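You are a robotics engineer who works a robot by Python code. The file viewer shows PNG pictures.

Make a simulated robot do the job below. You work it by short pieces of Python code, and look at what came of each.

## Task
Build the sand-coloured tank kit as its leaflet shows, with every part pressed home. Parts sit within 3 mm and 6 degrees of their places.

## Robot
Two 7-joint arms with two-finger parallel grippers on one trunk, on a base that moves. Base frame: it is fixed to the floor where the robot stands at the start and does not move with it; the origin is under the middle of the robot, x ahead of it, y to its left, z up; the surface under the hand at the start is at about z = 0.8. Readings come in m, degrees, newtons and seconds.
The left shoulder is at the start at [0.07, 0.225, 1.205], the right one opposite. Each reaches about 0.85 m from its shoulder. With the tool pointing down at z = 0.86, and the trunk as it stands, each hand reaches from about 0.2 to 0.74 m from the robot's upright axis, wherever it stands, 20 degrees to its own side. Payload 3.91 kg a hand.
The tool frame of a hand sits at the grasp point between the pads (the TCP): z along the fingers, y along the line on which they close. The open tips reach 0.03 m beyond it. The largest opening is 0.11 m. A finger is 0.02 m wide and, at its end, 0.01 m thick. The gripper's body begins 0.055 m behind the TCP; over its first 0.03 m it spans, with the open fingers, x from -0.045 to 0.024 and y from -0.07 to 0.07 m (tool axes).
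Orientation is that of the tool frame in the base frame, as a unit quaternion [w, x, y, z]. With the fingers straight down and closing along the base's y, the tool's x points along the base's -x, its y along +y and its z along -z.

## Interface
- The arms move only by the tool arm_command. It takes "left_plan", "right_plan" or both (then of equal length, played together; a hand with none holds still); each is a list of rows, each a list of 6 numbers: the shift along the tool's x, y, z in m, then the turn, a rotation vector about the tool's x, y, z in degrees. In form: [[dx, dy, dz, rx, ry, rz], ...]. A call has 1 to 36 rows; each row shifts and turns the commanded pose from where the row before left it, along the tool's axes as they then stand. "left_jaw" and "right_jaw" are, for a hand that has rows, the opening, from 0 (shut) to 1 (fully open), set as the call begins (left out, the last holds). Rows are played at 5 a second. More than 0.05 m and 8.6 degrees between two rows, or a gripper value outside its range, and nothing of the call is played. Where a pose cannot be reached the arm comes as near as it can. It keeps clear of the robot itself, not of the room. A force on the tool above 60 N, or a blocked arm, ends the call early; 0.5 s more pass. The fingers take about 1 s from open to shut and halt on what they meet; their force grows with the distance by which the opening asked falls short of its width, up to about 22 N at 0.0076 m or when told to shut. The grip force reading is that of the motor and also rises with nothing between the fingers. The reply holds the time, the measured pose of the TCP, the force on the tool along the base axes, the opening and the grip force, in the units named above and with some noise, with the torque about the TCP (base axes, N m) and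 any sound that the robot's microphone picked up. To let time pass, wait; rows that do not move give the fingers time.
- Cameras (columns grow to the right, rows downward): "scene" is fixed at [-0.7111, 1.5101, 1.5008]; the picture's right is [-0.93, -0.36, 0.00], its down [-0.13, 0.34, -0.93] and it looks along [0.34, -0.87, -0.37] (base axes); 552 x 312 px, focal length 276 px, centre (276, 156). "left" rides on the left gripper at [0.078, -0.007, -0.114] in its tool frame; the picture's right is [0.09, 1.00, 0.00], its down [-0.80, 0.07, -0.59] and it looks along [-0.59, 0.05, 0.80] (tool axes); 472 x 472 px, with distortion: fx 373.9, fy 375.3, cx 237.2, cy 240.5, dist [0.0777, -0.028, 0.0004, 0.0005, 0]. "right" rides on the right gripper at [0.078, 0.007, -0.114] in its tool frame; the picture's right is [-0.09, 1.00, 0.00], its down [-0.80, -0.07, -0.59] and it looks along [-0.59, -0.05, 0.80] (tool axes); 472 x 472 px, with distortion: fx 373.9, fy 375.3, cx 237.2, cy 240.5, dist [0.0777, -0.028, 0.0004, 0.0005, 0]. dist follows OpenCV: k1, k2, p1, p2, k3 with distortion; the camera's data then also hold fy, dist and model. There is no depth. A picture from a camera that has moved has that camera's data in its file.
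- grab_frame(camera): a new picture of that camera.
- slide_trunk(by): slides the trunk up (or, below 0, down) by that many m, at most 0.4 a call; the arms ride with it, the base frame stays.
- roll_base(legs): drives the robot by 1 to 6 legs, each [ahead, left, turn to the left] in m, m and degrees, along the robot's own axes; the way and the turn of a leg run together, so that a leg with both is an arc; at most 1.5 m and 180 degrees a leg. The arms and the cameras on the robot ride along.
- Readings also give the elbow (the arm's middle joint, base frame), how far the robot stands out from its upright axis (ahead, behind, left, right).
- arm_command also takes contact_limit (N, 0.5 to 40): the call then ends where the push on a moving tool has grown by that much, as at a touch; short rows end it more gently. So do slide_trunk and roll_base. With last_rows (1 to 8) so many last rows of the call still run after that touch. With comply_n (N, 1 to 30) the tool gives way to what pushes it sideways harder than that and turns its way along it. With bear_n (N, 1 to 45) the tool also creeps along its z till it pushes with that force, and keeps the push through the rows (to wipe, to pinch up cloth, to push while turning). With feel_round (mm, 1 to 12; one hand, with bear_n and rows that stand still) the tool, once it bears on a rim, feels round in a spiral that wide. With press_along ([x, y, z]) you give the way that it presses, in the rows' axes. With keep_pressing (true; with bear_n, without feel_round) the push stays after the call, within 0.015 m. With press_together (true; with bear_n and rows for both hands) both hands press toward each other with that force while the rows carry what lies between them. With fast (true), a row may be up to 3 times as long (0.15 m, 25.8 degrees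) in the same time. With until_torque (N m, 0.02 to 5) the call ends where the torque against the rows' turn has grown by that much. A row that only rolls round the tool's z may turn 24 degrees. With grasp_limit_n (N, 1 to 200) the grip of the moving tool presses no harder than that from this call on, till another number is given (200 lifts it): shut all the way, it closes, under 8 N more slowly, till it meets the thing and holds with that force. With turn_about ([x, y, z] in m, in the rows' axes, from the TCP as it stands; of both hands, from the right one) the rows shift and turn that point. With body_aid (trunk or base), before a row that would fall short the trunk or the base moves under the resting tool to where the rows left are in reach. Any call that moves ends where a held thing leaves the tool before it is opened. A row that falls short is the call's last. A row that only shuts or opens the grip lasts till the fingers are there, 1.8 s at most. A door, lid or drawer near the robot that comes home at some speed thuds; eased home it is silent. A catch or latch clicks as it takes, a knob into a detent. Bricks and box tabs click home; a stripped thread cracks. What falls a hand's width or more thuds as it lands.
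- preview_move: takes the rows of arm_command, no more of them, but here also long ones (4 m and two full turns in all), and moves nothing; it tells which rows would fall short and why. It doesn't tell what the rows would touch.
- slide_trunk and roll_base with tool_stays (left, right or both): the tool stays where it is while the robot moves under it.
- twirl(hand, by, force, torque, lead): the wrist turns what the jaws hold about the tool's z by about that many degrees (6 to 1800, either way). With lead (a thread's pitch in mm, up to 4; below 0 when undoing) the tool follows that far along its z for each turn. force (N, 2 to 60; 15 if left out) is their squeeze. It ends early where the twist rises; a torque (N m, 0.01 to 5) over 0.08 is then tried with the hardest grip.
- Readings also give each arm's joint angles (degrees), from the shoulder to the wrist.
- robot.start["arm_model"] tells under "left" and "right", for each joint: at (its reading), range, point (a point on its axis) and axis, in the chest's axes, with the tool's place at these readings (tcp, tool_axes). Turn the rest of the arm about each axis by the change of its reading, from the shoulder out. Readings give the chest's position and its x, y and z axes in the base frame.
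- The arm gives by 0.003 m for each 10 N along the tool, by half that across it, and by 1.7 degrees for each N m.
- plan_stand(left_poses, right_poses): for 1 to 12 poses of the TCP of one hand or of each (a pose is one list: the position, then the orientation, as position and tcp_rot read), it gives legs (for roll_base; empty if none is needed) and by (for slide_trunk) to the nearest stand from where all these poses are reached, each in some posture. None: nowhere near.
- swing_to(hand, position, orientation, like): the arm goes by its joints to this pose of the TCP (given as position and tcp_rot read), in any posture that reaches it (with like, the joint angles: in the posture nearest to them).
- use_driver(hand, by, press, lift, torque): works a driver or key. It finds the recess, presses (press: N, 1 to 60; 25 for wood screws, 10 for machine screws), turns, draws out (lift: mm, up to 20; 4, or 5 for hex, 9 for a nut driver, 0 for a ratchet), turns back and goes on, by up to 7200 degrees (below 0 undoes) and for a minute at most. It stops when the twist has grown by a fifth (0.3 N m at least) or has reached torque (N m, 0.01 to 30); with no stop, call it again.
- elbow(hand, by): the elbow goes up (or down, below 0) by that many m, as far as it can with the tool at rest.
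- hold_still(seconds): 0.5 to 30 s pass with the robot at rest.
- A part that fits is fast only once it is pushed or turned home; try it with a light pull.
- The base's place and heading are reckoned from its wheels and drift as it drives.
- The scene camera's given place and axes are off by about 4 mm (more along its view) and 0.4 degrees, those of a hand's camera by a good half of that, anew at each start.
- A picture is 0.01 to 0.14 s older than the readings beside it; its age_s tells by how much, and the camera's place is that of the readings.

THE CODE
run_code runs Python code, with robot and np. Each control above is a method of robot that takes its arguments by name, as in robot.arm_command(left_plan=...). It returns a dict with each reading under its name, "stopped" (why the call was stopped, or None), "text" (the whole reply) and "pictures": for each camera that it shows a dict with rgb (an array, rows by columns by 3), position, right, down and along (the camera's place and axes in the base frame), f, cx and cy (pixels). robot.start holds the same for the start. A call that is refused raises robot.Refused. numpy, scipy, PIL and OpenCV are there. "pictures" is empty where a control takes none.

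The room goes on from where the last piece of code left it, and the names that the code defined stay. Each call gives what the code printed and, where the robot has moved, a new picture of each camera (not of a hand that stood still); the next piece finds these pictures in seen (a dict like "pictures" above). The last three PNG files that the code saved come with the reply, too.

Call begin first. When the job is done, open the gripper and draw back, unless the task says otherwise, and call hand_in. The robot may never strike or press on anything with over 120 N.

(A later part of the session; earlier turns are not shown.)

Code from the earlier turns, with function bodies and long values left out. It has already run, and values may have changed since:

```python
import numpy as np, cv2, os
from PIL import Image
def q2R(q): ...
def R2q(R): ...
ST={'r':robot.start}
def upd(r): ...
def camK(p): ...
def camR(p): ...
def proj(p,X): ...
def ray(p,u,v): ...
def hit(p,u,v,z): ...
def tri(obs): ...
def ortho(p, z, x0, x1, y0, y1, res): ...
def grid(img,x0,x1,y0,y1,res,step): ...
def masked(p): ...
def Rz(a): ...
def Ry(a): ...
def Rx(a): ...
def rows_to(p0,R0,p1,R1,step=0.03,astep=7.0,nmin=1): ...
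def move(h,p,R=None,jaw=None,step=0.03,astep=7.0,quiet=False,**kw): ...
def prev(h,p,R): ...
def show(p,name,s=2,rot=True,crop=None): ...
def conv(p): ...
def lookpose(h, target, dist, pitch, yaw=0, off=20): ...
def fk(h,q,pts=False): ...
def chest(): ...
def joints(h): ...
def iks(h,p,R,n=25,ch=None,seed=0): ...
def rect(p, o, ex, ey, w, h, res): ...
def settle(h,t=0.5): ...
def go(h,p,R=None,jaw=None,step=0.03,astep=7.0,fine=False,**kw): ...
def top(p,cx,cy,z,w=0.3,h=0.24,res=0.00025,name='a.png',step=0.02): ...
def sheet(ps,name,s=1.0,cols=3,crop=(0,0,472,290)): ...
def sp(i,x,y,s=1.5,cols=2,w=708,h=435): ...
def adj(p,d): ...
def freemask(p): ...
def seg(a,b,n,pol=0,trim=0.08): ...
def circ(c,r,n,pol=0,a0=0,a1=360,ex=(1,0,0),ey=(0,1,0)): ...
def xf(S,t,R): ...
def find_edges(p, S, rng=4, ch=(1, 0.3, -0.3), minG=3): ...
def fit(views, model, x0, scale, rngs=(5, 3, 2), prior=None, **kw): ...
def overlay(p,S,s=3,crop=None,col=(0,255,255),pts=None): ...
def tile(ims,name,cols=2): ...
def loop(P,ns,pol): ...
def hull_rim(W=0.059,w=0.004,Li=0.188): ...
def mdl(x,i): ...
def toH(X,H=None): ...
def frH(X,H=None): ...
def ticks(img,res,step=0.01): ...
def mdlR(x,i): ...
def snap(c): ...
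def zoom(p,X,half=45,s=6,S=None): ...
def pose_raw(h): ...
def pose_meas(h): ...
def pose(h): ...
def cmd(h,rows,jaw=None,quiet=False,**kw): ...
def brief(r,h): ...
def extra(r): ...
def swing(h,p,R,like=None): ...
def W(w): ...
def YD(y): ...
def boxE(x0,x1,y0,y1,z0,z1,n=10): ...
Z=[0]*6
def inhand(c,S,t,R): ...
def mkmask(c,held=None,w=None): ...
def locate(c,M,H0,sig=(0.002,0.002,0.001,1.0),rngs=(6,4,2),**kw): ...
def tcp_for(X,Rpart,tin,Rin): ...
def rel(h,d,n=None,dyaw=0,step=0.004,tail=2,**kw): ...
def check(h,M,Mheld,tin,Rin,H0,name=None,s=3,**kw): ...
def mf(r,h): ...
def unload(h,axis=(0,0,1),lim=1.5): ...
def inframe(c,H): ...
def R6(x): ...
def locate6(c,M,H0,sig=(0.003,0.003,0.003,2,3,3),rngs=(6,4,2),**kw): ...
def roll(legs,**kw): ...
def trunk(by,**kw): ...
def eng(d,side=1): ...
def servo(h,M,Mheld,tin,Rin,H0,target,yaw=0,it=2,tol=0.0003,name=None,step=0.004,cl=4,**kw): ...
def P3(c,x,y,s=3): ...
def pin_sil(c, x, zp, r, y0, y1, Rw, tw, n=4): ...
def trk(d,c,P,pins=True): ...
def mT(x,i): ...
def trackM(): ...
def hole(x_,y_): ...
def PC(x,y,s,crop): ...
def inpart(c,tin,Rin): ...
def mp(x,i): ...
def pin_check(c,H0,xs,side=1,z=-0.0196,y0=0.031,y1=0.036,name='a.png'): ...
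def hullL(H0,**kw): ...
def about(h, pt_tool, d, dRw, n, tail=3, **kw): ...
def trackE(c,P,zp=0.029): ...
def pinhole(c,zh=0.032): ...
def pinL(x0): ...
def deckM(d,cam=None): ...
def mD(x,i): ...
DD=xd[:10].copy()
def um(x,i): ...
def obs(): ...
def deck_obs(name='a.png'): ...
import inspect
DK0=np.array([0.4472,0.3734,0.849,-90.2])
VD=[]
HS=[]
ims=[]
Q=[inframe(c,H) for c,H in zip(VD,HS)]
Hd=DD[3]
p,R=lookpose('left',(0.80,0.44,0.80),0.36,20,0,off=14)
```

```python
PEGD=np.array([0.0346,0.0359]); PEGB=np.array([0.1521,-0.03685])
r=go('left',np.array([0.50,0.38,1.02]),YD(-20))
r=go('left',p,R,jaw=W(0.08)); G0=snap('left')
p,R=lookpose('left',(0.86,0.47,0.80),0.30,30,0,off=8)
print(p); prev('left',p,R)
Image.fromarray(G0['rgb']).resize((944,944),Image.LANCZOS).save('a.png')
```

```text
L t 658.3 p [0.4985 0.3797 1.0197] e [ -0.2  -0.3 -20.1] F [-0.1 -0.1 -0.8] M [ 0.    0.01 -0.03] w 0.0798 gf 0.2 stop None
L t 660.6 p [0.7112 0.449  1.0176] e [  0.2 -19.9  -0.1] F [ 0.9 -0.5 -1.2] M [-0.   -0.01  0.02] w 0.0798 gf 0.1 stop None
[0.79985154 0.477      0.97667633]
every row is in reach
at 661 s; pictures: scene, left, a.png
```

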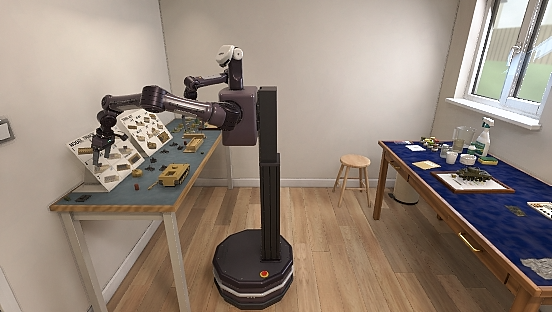

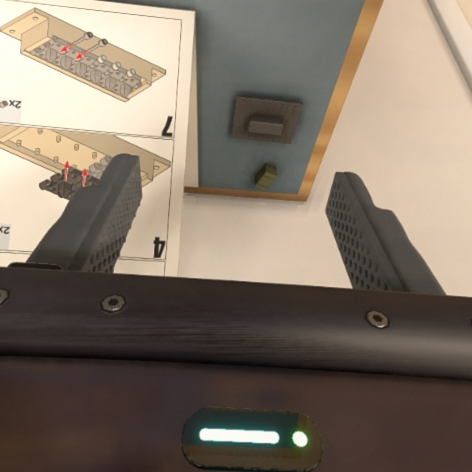

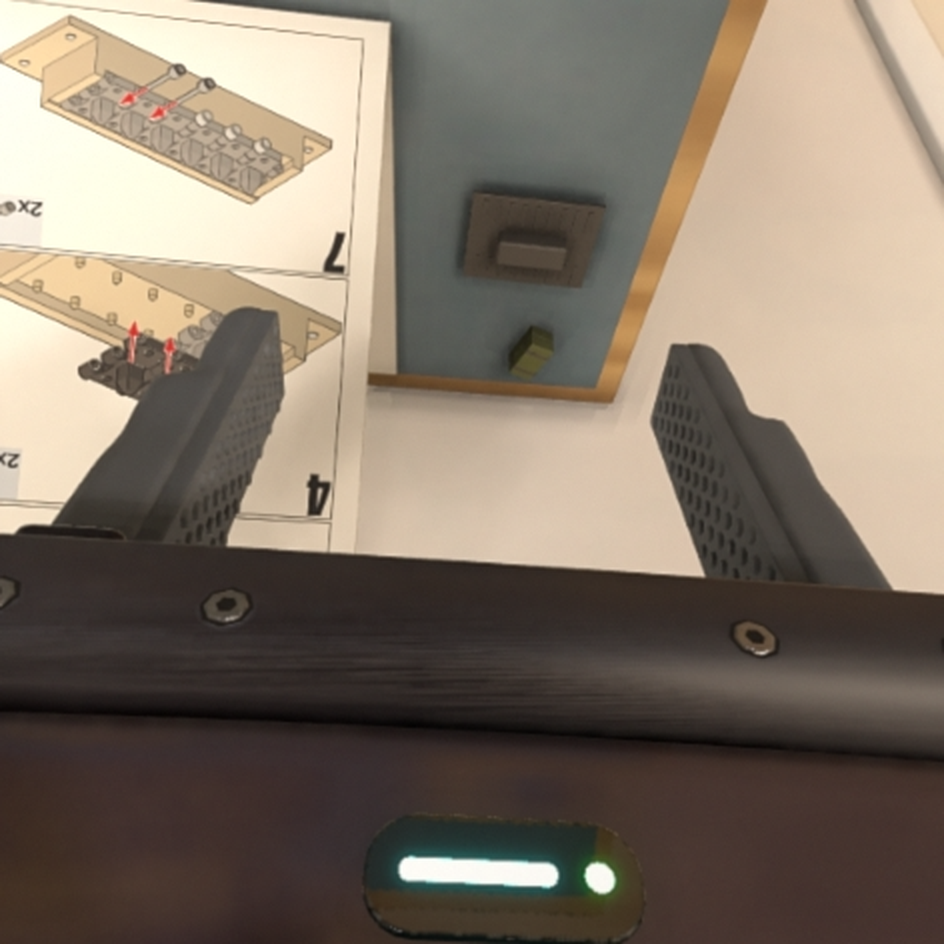

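```python
print('leaflet corner',hit(G0,195,11,0.80), 'stand',hit(G0,198,187,0.80),'table corner',hit(G0,306,200,0.80),hit(G0,382,0,0.80))
print('grille',[np.round(hit(G0,u/2,v/2,0.803),4) for u,v in [(472,192),(606,205),(583,286),(462,274)]], 'box',hit(G0,265,176,0.81))
p,R=lookpose('left',(0.85,0.50,0.80),0.29,25,0,off=14)
print(p)
r=go('left',p,R); G1=snap('left')
Image.fromarray(G1['rgb']).crop((0,0,472,300)).resize((1416,900),Image.LANCZOS).save('a.png')
```

```text
leaflet corner [0.74556865 0.41614198 0.8       ] stand [0.94038336 0.41674872 0.8       ] table corner [0.94981225 0.54964887 0.8       ] [0.72672528 0.55030038 0.8       ]
grille [array([0.8111, 0.4521, 0.803 ]), array([0.8119, 0.5133, 0.803 ]), array([0.8596, 0.5127, 0.803 ]), array([0.858 , 0.4508, 0.803 ])] box [0.90257423 0.49174117 0.81      ]
[0.78636758 0.507      0.95501747]
L t 662.0 p [0.7847 0.5053 0.9553] e [ -0.3 -24.7   0.2] F [ 0.8 -0.2 -0.2] M [ 0.04 -0.05  0.05] w 0.0798 gf 0.1 stop None
at 662 s; pictures: scene, left, a.png
```

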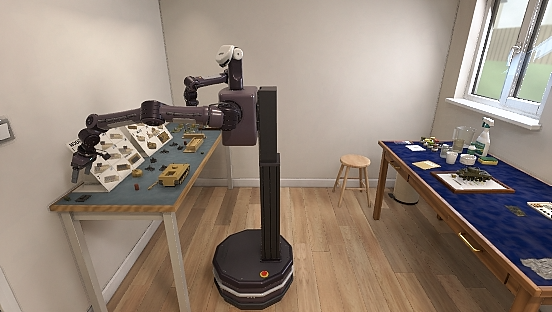

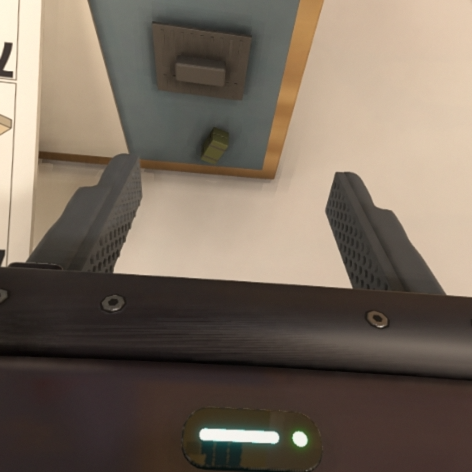

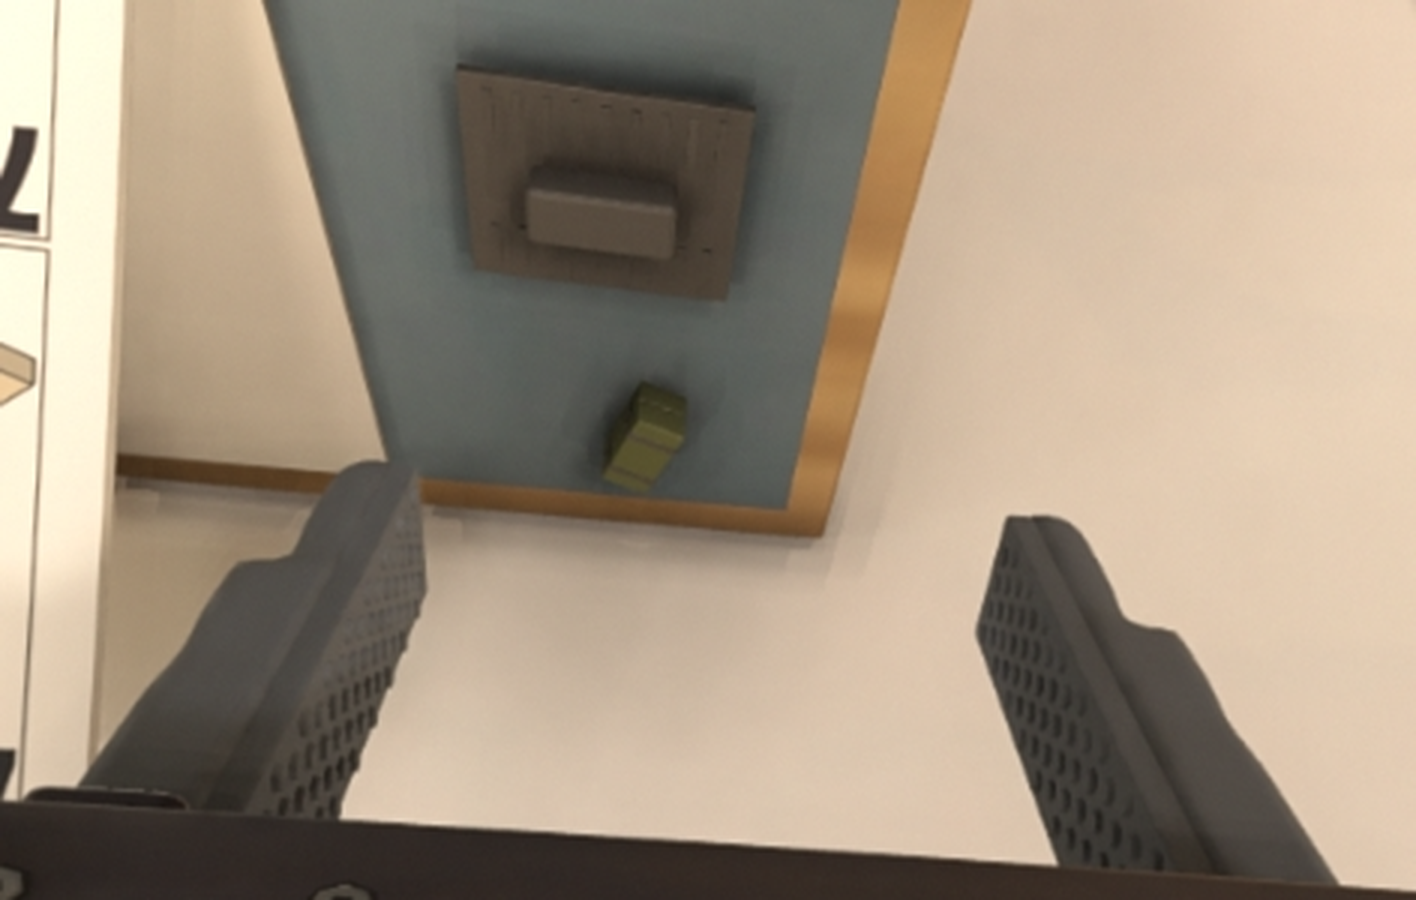

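```python
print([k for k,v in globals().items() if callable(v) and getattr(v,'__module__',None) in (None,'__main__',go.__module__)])
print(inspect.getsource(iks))
print(ST['r']['text'][:1800])
sc=snap('scene')
a=Image.fromarray(sc['rgb']).crop((40,150,320,312)).resize((1400,810),Image.LANCZOS); a.save('a.png')
tile([zoom(G0,(0.835,0.482,0.806),42,8),zoom(G1,(0.835,0.482,0.806),56,6),zoom(G0,(0.902,0.492,0.806),21,16),zoom(G1,(0.902,0.492,0.806),24,14)],'b.png',2)
```

```text
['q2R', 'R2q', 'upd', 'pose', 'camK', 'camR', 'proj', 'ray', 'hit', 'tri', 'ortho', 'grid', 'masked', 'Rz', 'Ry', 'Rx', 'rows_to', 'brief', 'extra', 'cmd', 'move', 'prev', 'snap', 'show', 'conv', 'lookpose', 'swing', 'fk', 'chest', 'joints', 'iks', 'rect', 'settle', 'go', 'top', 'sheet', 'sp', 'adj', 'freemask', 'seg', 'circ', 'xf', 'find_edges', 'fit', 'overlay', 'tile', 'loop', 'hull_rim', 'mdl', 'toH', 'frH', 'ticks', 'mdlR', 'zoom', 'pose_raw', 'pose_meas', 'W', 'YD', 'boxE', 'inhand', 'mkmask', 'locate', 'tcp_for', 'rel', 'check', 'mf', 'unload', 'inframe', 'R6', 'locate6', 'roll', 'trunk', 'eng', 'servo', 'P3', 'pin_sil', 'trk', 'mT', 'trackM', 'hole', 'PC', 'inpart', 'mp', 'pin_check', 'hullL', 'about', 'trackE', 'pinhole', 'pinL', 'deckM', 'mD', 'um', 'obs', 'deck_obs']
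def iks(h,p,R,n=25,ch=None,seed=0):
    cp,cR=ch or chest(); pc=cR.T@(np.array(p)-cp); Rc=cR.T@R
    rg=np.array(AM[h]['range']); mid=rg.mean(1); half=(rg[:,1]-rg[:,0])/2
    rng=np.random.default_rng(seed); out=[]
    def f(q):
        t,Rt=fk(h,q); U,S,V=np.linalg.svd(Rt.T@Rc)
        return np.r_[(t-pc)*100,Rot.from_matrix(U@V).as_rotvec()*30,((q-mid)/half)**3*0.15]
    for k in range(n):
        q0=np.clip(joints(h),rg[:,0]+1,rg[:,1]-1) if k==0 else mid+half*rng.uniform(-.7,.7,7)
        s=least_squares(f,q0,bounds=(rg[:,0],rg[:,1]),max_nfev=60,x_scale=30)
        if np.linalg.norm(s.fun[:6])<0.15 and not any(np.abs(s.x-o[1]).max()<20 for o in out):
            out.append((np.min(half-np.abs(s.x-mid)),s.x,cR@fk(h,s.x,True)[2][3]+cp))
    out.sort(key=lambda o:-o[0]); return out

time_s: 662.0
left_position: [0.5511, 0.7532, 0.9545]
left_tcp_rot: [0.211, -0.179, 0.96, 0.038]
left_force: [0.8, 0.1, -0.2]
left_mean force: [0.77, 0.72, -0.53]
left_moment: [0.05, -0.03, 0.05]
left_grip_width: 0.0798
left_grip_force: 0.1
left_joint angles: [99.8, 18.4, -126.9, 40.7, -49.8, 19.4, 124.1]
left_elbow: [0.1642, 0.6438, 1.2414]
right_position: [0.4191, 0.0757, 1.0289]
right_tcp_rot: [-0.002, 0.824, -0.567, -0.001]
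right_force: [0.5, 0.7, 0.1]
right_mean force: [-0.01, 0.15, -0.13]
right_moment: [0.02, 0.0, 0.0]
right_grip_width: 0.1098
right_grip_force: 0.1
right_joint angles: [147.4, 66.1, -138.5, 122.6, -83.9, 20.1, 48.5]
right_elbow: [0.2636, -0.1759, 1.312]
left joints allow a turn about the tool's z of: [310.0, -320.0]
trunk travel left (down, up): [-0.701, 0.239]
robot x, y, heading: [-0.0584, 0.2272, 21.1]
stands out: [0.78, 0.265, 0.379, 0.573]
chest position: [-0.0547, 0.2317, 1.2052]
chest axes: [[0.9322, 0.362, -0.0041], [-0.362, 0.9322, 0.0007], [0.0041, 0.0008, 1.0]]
at 662 s; pictures: a.png, b.png
```

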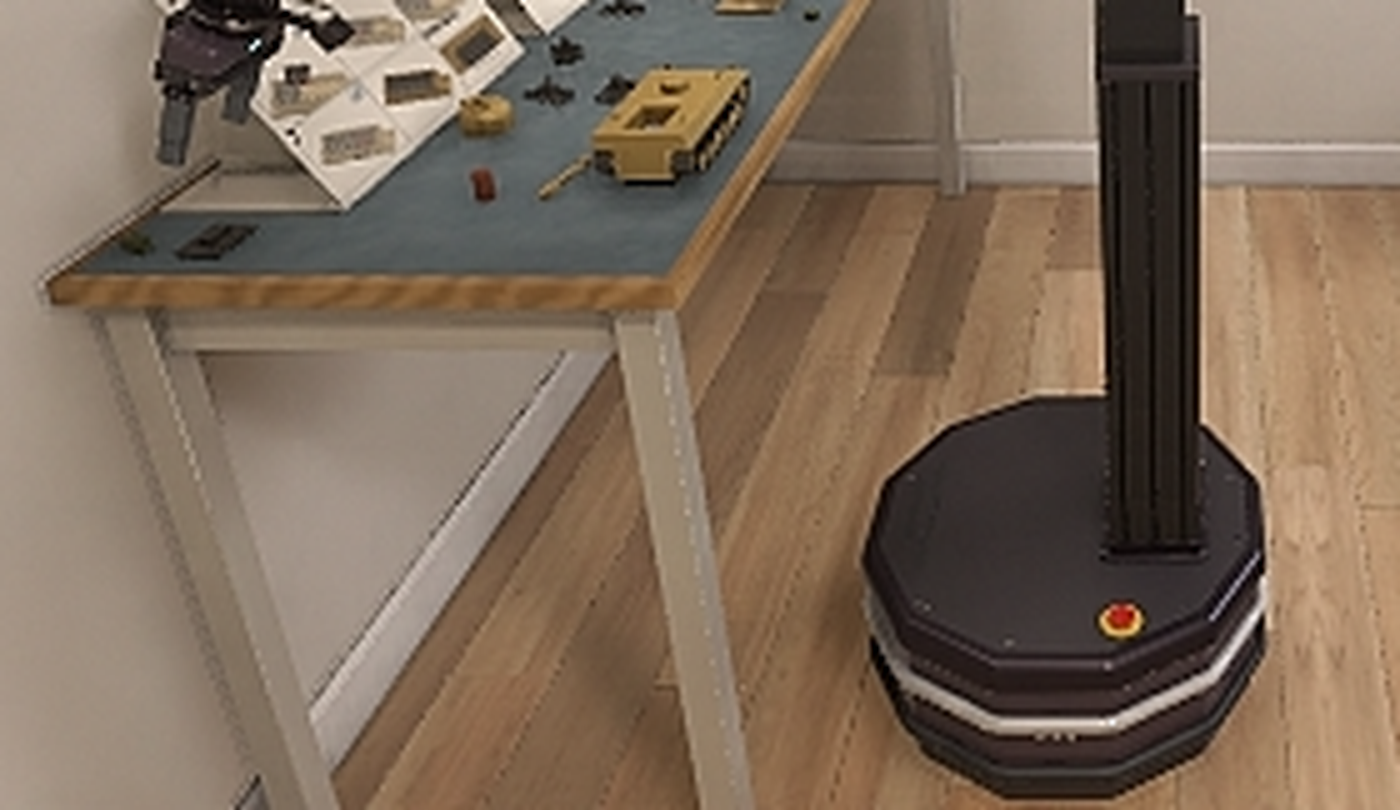

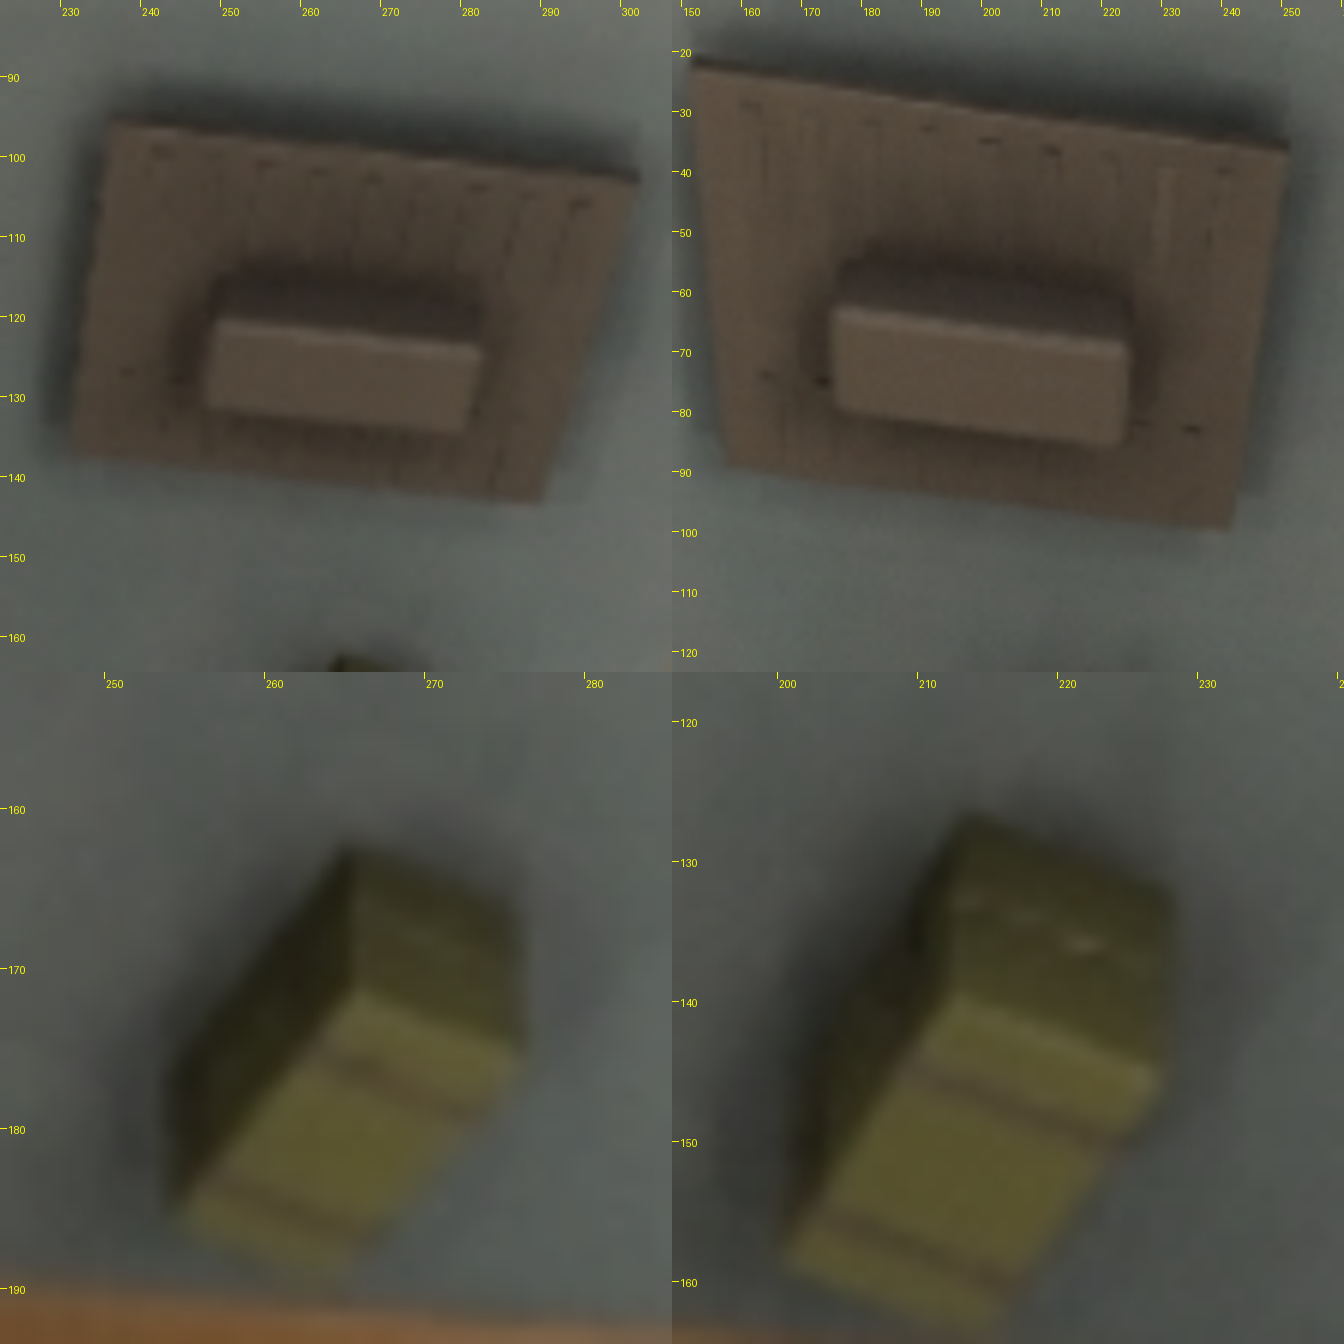

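```python
for nm,o in [('g1',[(G0,236.2,95.8),(G1,151.8,22.8)]),('g2',[(G0,302.6,103.3),(G1,251.2,36.8)]),('g3',[(G0,290.2,143.4),(G1,241.6,99.6)]),('g4',[(G0,231.3,137.5),(G1,157.8,89.2)]),
             ('h1',[(G0,249.3,120.2),(G1,175,62.2)]),('h2',[(G0,282.8,123.5),(G1,224.6,68.6)]),('h3',[(G0,280.3,134.5),(G1,223.5,86)]),('h4',[(G0,248,131),(G1,175.8,79.6)]),
             ('b1',[(G0,265.7,171),(G1,212.8,139.2)]),('b2',[(G0,276.4,175),(G1,227.8,145)]),('b4',[(G0,254.4,185.7),(G1,200.5,158.5)]),('bb1',[(G0,265.2,162.3),(G1,213.6,126.4)])]:
    X,res=tri(o); print(nm,np.round(X,4),res)
r=go('left',np.array([0.60,0.52,0.98]),YD(-20))
r=go('left',np.array([0.58,0.52,0.98]),YD(-90))
r=roll([[0.17,0,0]])
print(pose('left')[0],pose('right')[0],joints('left'))
r=prev('left',np.array([0.835,0.482,0.84]),YD(-90))
```

```text
g1 [0.8044 0.4519 0.8126] [array([-0.1,  0.4]), array([ 0.1, -0.7])]
g2 [0.803  0.5097 0.8173] [array([-0.2,  0.5]), array([ 0.3, -0.9])]
g3 [0.847  0.508  0.8182] [array([-0. ,  0.2]), array([ 0. , -0.3])]
g4 [0.8478 0.4508 0.8155] [array([-0. ,  0.1]), array([ 0. , -0.2])]
h1 [0.8199 0.4652 0.8233] [array([-0.1,  0.3]), array([ 0.1, -0.5])]
h2 [0.8199 0.4954 0.8242] [array([-0.1,  0.4]), array([ 0.1, -0.6])]
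h3 [0.8318 0.4953 0.8249] [array([-0.1,  0.4]), array([ 0.1, -0.6])]
h4 [0.8304 0.4652 0.8253] [array([-0.1,  0.4]), array([ 0.1, -0.6])]
b1 [0.8823 0.4893 0.8225] [array([0. , 0.2]), array([-0. , -0.3])]
b2 [0.8854 0.5011 0.8241] [array([0. , 0.2]), array([-0. , -0.3])]
b4 [0.9032 0.48   0.8247] [array([-0., -0.]), array([0., 0.])]
bb1 [0.8827 0.4891 0.8093] [array([-0.,  0.]), array([ 0., -0.])]
L t 663.9 p [0.6002 0.5198 0.9775] e [  0.1  -0.2 -20. ] F [ 0.2 -0.3  0.1] M [-0.01 -0.02 -0.01] w 0.0798 gf 0.0 stop None
L t 666.6 p [0.5808 0.5203 0.9806] e [ -0.1   0.1 -90. ] F [ 0.2 -0.5 -0.3] M [-0.04 -0.01  0.01] w 0.0798 gf 0.1 stop None
base [0.192 0.235 0.   ] -0.10000000000000142 None
[0.74806685 0.51875673 0.98126081] [ 0.58518574 -0.08100421  1.02809985] [ 121.4   36.7 -133.8   84.7  -68.6   26.6   43.2]
every row is in reach
at 669 s; pictures: scene, right, left
```

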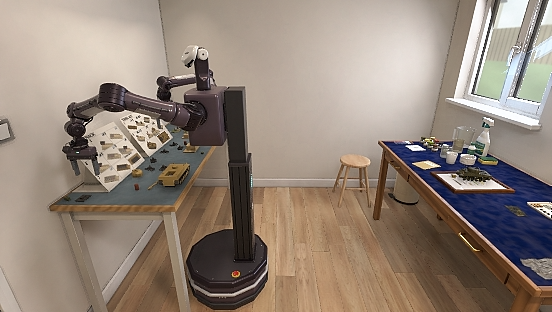

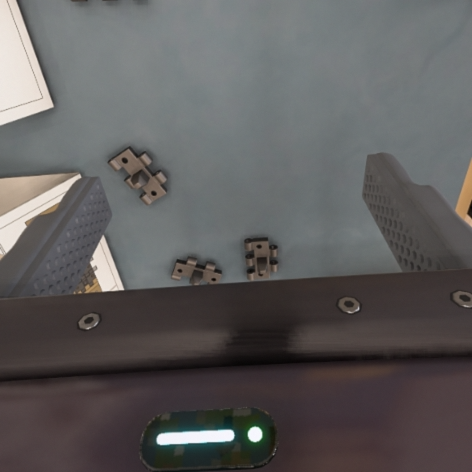

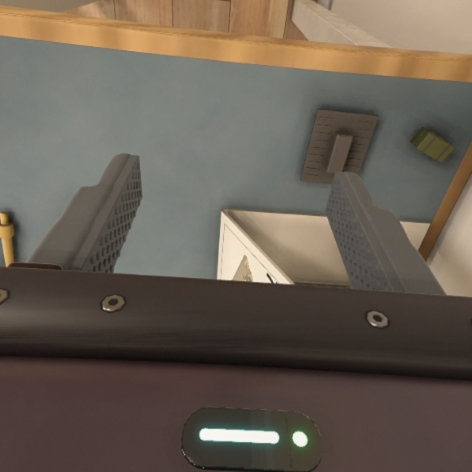

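```python
G2=snap('left')
r=go('left',np.array([0.83,0.505,0.92]),YD(-90),step=0.02,contact_limit=10); G3=snap('left')
r=go('left',np.array([0.80,0.505,0.885]),YD(-60),step=0.02,contact_limit=10); G4=snap('left')
sheet([G2,G3,G4],'a.png',1.5,2)
```

```text
L t 673.5 p [0.8294 0.5051 0.9194] e [ -0.1   0.1 -90.1] F [0.6 0.2 0.2] M [-0.01 -0.01  0.01] w 0.0798 gf 0.0 stop None
L t 675.9 p [0.7997 0.5049 0.8853] e [ -0.1  -0.  -60. ] F [-0.   0.5 -0.8] M [ 0.    0.   -0.02] w 0.0798 gf 0.0 stop None
at 676 s; pictures: scene, left, a.png
```

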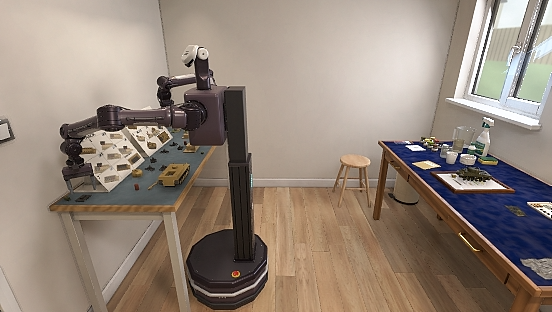

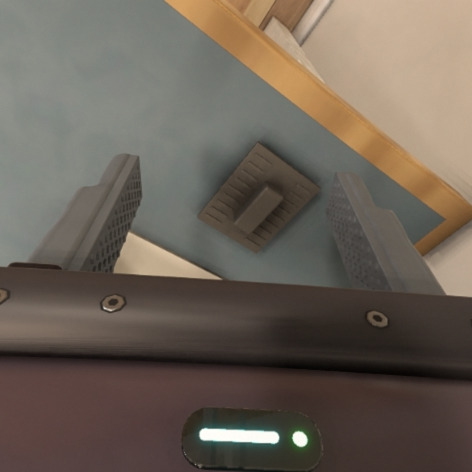

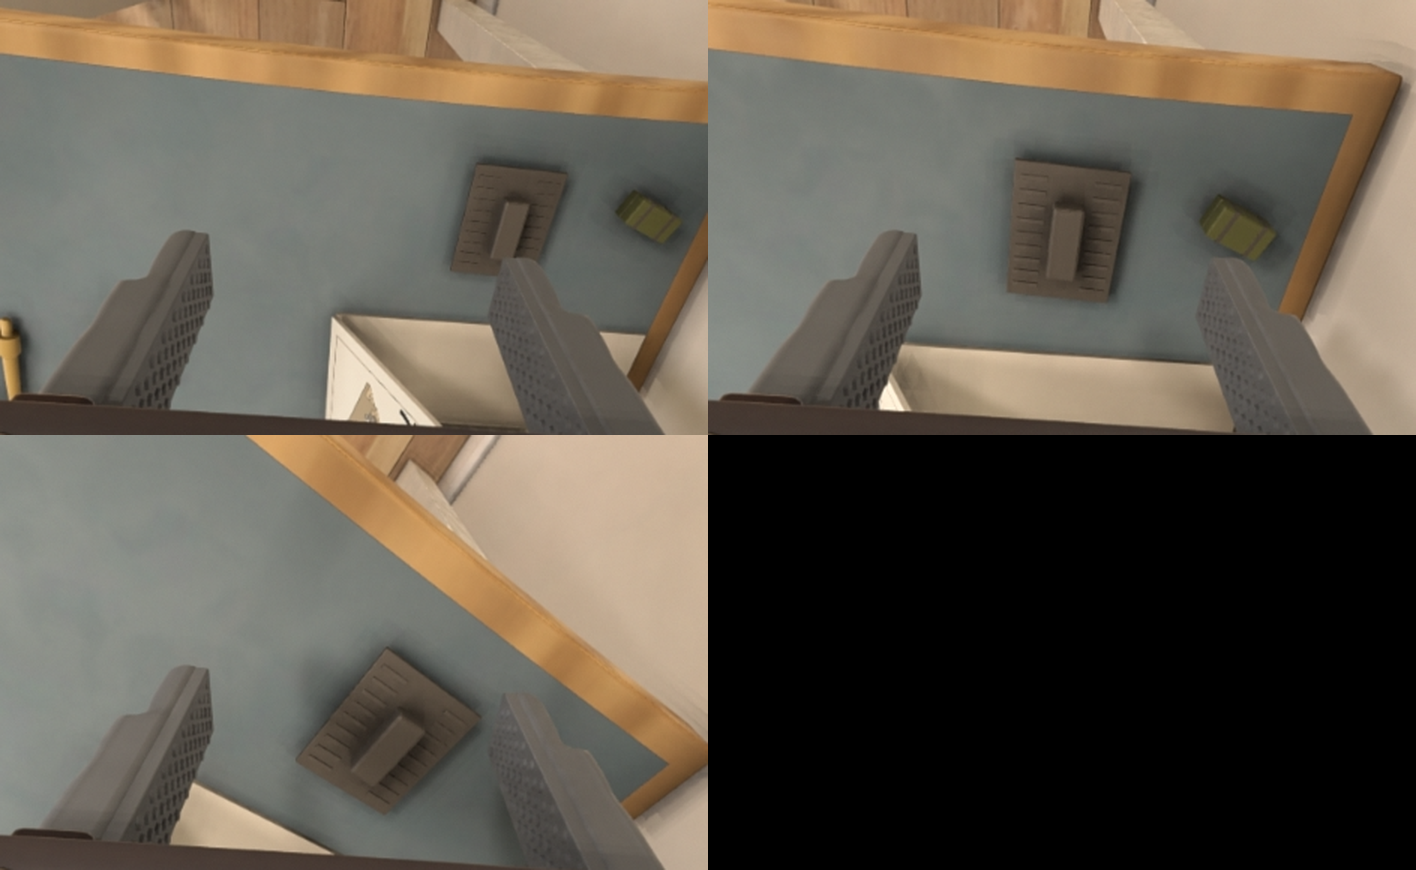

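```python
def S_(i,x,y): return ([G2,G3,G4][i],)+sp(i,x,y)
for nm,o in [('p++',[S_(0,567,173),S_(1,1131,173),S_(2,481,716)]),('p-+',[S_(0,478,164),S_(1,1016,159),S_(2,388,648)]),('p--',[S_(0,451,271),S_(1,1007,293),S_(2,296,760)]),('p+-',[S_(1,1108,302),S_(2,385,814)]),
   ('h-+',[S_(0,506,202),S_(1,1055,209),S_(2,403,713)]),('h++',[S_(0,529,204),S_(1,1085,211),S_(2,425,731)]),('h--',[S_(0,490,258),S_(1,1047,278),S_(2,350,772)]),('h+-',[S_(1,1075,280),S_(2,373,789)])]:
    X,res=tri(o); print(nm,np.round(X,4),res)
def grM(d):
    L,Wd,hl,hw,hh=d
    return np.vstack([loop([(-L/2,-Wd/2,0),(L/2,-Wd/2,0),(L/2,Wd/2,0),(-L/2,Wd/2,0)],[14,12,14,12],0),loop([(-hl/2,-hw/2,hh),(hl/2,-hw/2,hh),(hl/2,hw/2,hh),(-hl/2,hw/2,hh)],[8,4,8,4],0)])
tile([zoom(G3,(0.835,0.482,0.81),58,6),zoom(G4,(0.832,0.482,0.81),70,5)],'a.png',2)
```

```text
p++ [0.8552 0.5108 0.8072] [array([ 0.5, -1.3]), array([-0.2,  1.9]), array([-0.1, -0.3])]
p-+ [0.8093 0.5124 0.8081] [array([ 0.2, -1.6]), array([-0. ,  2.4]), array([ 0.2, -0.4])]
p-- [0.8072 0.4526 0.8075] [array([-0. , -1.3]), array([0.2, 1.3]), array([-0.3,  0.2])]
p+- [0.8538 0.4518 0.8072] [array([-0.2,  1. ]), array([ 0.6, -0.9])]
h-+ [0.8259 0.4977 0.8167] [array([ 0.8, -1.7]), array([-0.1,  1.3]), array([-1.2,  0.4])]
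h++ [0.838  0.4967 0.8151] [array([ 0.5, -1.4]), array([-0.2,  2.2]), array([-0.1, -0.7])]
h-- [0.8248 0.4664 0.8169] [array([ 0.3, -1. ]), array([-0.,  2.]), array([ 0.1, -0.9])]
h+- [0.8367 0.4668 0.818 ] [array([-0.4,  2.3]), array([ 1.5, -2.1])]
at 676 s; pictures: a.png
```

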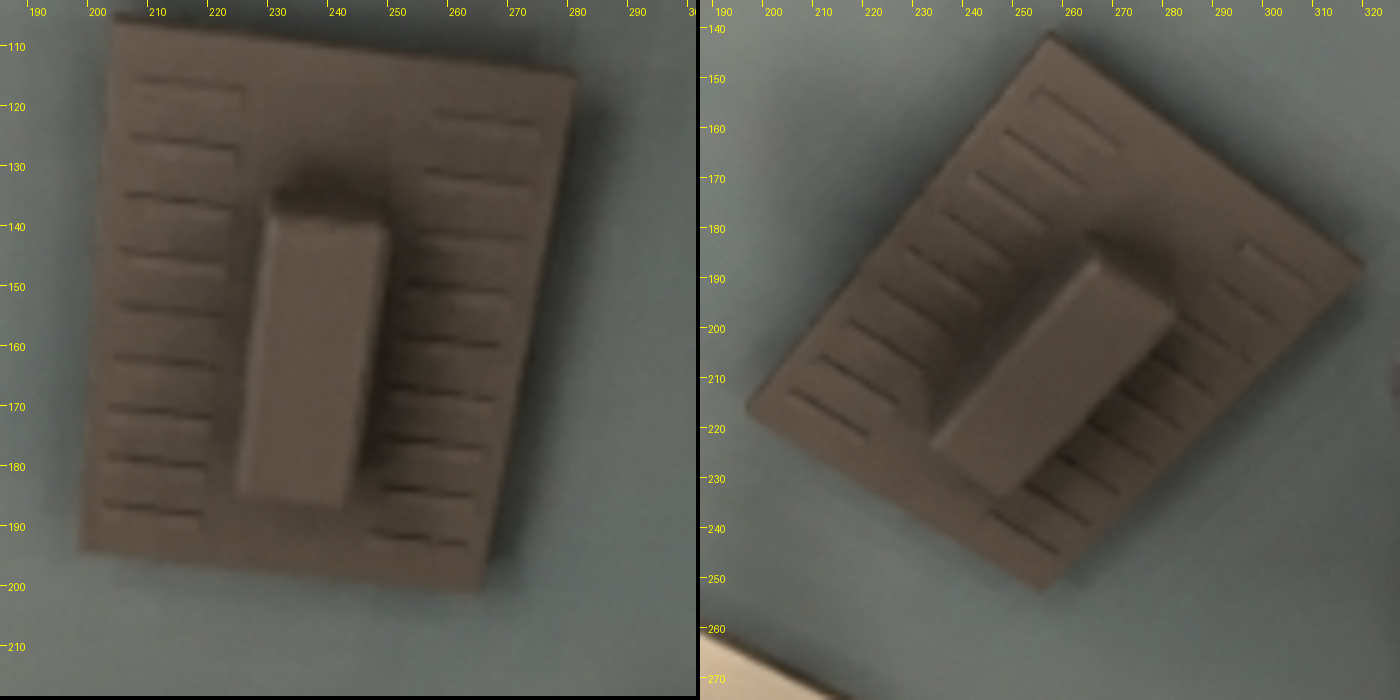

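```python
VG=[G2,G3,G4]
for c in VG: mkmask(c,w=0.08)
def grM(d,pol=1):
    L,Wd,hl,hw,hh=d
    return np.vstack([loop([(-L/2,-Wd/2,0),(L/2,-Wd/2,0),(L/2,Wd/2,0),(-L/2,Wd/2,0)],[14,12,14,12],pol),loop([(-hl/2,-hw/2,hh),(hl/2,-hw/2,hh),(hl/2,hw/2,hh),(-hl/2,hw/2,hh)],[8,4,8,4],pol)])
x0=np.r_[0.8314,0.4819,0.8074,-91.5,0.0596,0.046,0.031,0.012,0.0095,np.zeros(6)]
def m_(x,i):
    off=np.r_[np.zeros(3),x[9:15]].reshape(3,3)[[1,0,2]][i]
    return VG[i],xf(grM(x[4:9]),x[:3]+off,Rz(x[3]))
x=fit(3,m_,x0,[.001]*3+[.3]+[.001]*11,(5,3,2),prior=lambda x:x[9:]/0.001*0.5,ch=(1.5,0,-1.0),minG=2)
print(np.round(x,4)); GD=x[4:9].copy(); GH=x[:4].copy()
tile([zoom(c,GH[:3],60,5,m_(x,i)[1]) for i,c in enumerate(VG)],'a.png',2)
r=go('left',np.r_[GH[:2],0.865],YD(GH[3]),jaw=W(0.024),step=0.015,contact_limit=8,fine=True)
c=snap('left'); mkmask(c); H=locate(c,grM(GD),GH,ch=(1.5,0,-1.0),minG=2); print(np.round(toH(c['tp'],H)*1000,2))
overlay(c,xf(grM(GD),H[:3],Rz(H[3])),3).save('b.png')
```

```text
n 218 med res 0.11
[  0.8307   0.4837   0.8087 -91.9662   0.0589   0.0463   0.0311   0.0124   0.0089  -0.      -0.0023   0.0003   0.0001  -0.0017   0.0003]
L t 679.0 p [0.8306 0.4839 0.8649] e [  0.1   0.  -91.9] F [ 0.   0.  -0.9] M [ 0.02 -0.01  0.02] w 0.0244 gf 0.1 stop None
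n 58 med res 0.23
located [  0.8303   0.4833   0.8086 -92.1415]
[-1.12 -0.74 56.81]
at 679 s; pictures: scene, left, a.png, b.png
```

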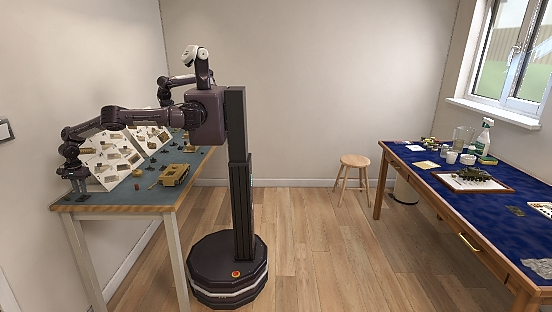

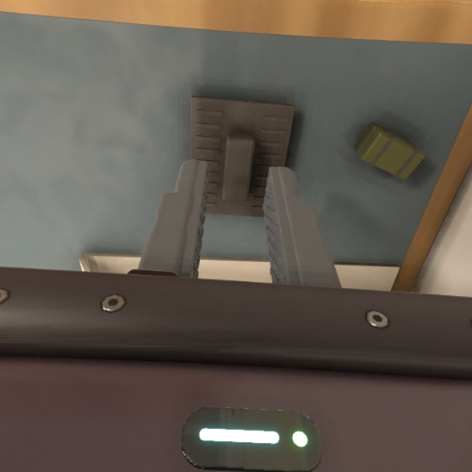

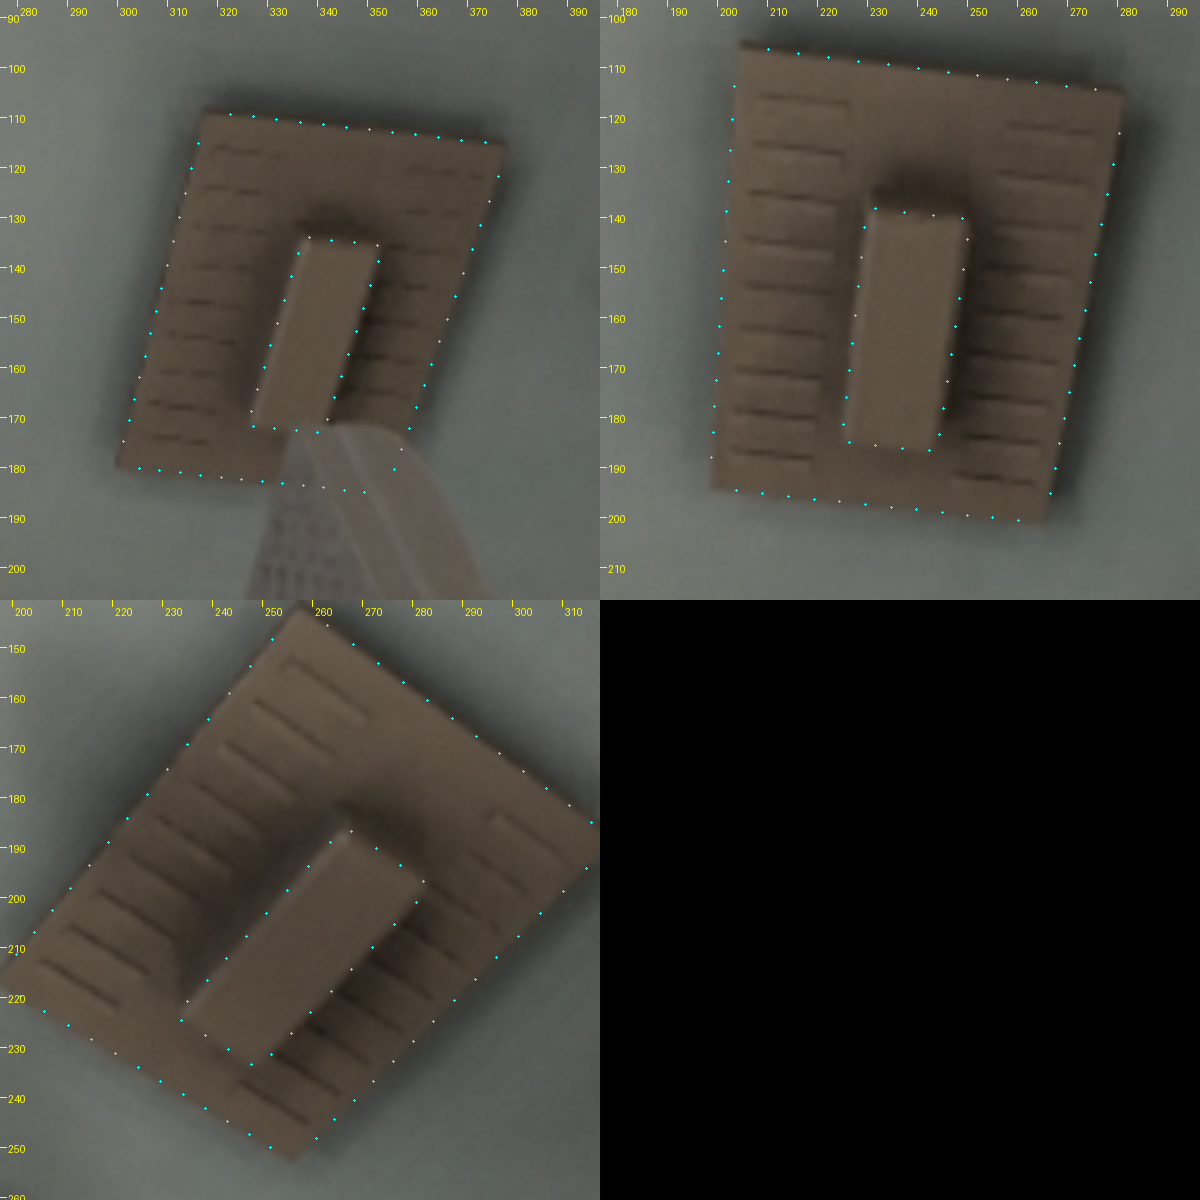

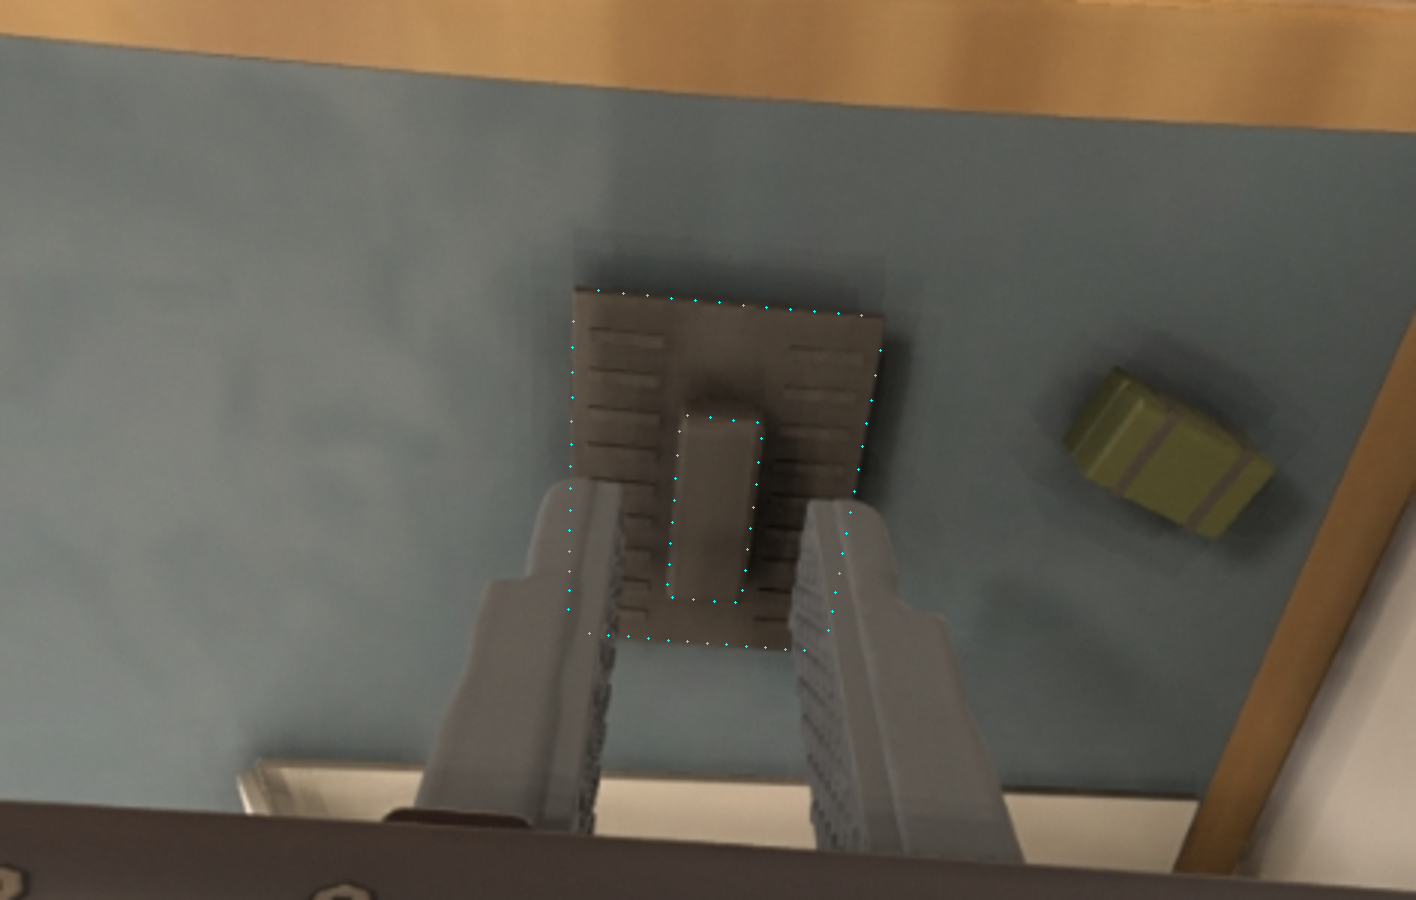

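```python
BX0=c
r=rel('left',(0.0006,-0.001,-0.020),step=0.004,contact_limit=4)
r=rel('left',(0,0,-0.009),step=0.001,contact_limit=3)
zt=pose('left')[0][2]
r=rel('left',(0,0,0.0015),tail=3)
r=cmd('left',[Z]*7,jaw=0,grasp_limit_n=200)
c=snap('left'); mkmask(c); H=locate(c,grM(GD),GH,ch=(1.5,0,-1.0),minG=2); print(np.round(toH(c['tp'],H)*1000,2))
overlay(c,xf(grM(GD),H[:3],Rz(H[3])),3).save('b.png')
```

```text
L t 681.4 p [0.831  0.4829 0.8451] e [  0.1   0.  -91.9] F [ 0.2  1.  -0.1] M [ 0.01  0.01 -0.01] w 0.0244 gf 0.0 stop None
L t 684.0 p [0.831  0.4826 0.8363] e [  0.1   0.  -91.9] F [0.1 0.2 1.8] M [-0.02  0.02 -0.01] w 0.0244 gf 0.1 stop None
L t 684.9 p [0.831  0.4823 0.8377] e [  0.1   0.  -91.9] F [ 0.  -0.8 -0.2] M [ 0.02 -0.02  0.  ] w 0.0244 gf 0.1 stop None
L t 686.9 p [0.8311 0.4822 0.8377] e [  0.1   0.1 -91.9] F [-0.   0.4  0.3] M [-0.   -0.01  0.02] w 0.0119 gf 22.4 stop None
n 32 med res 0.16
located [  0.831    0.4821   0.8087 -91.99  ]
[-0.23  0.09 29.25]
at 687 s; pictures: scene, left, b.png
```

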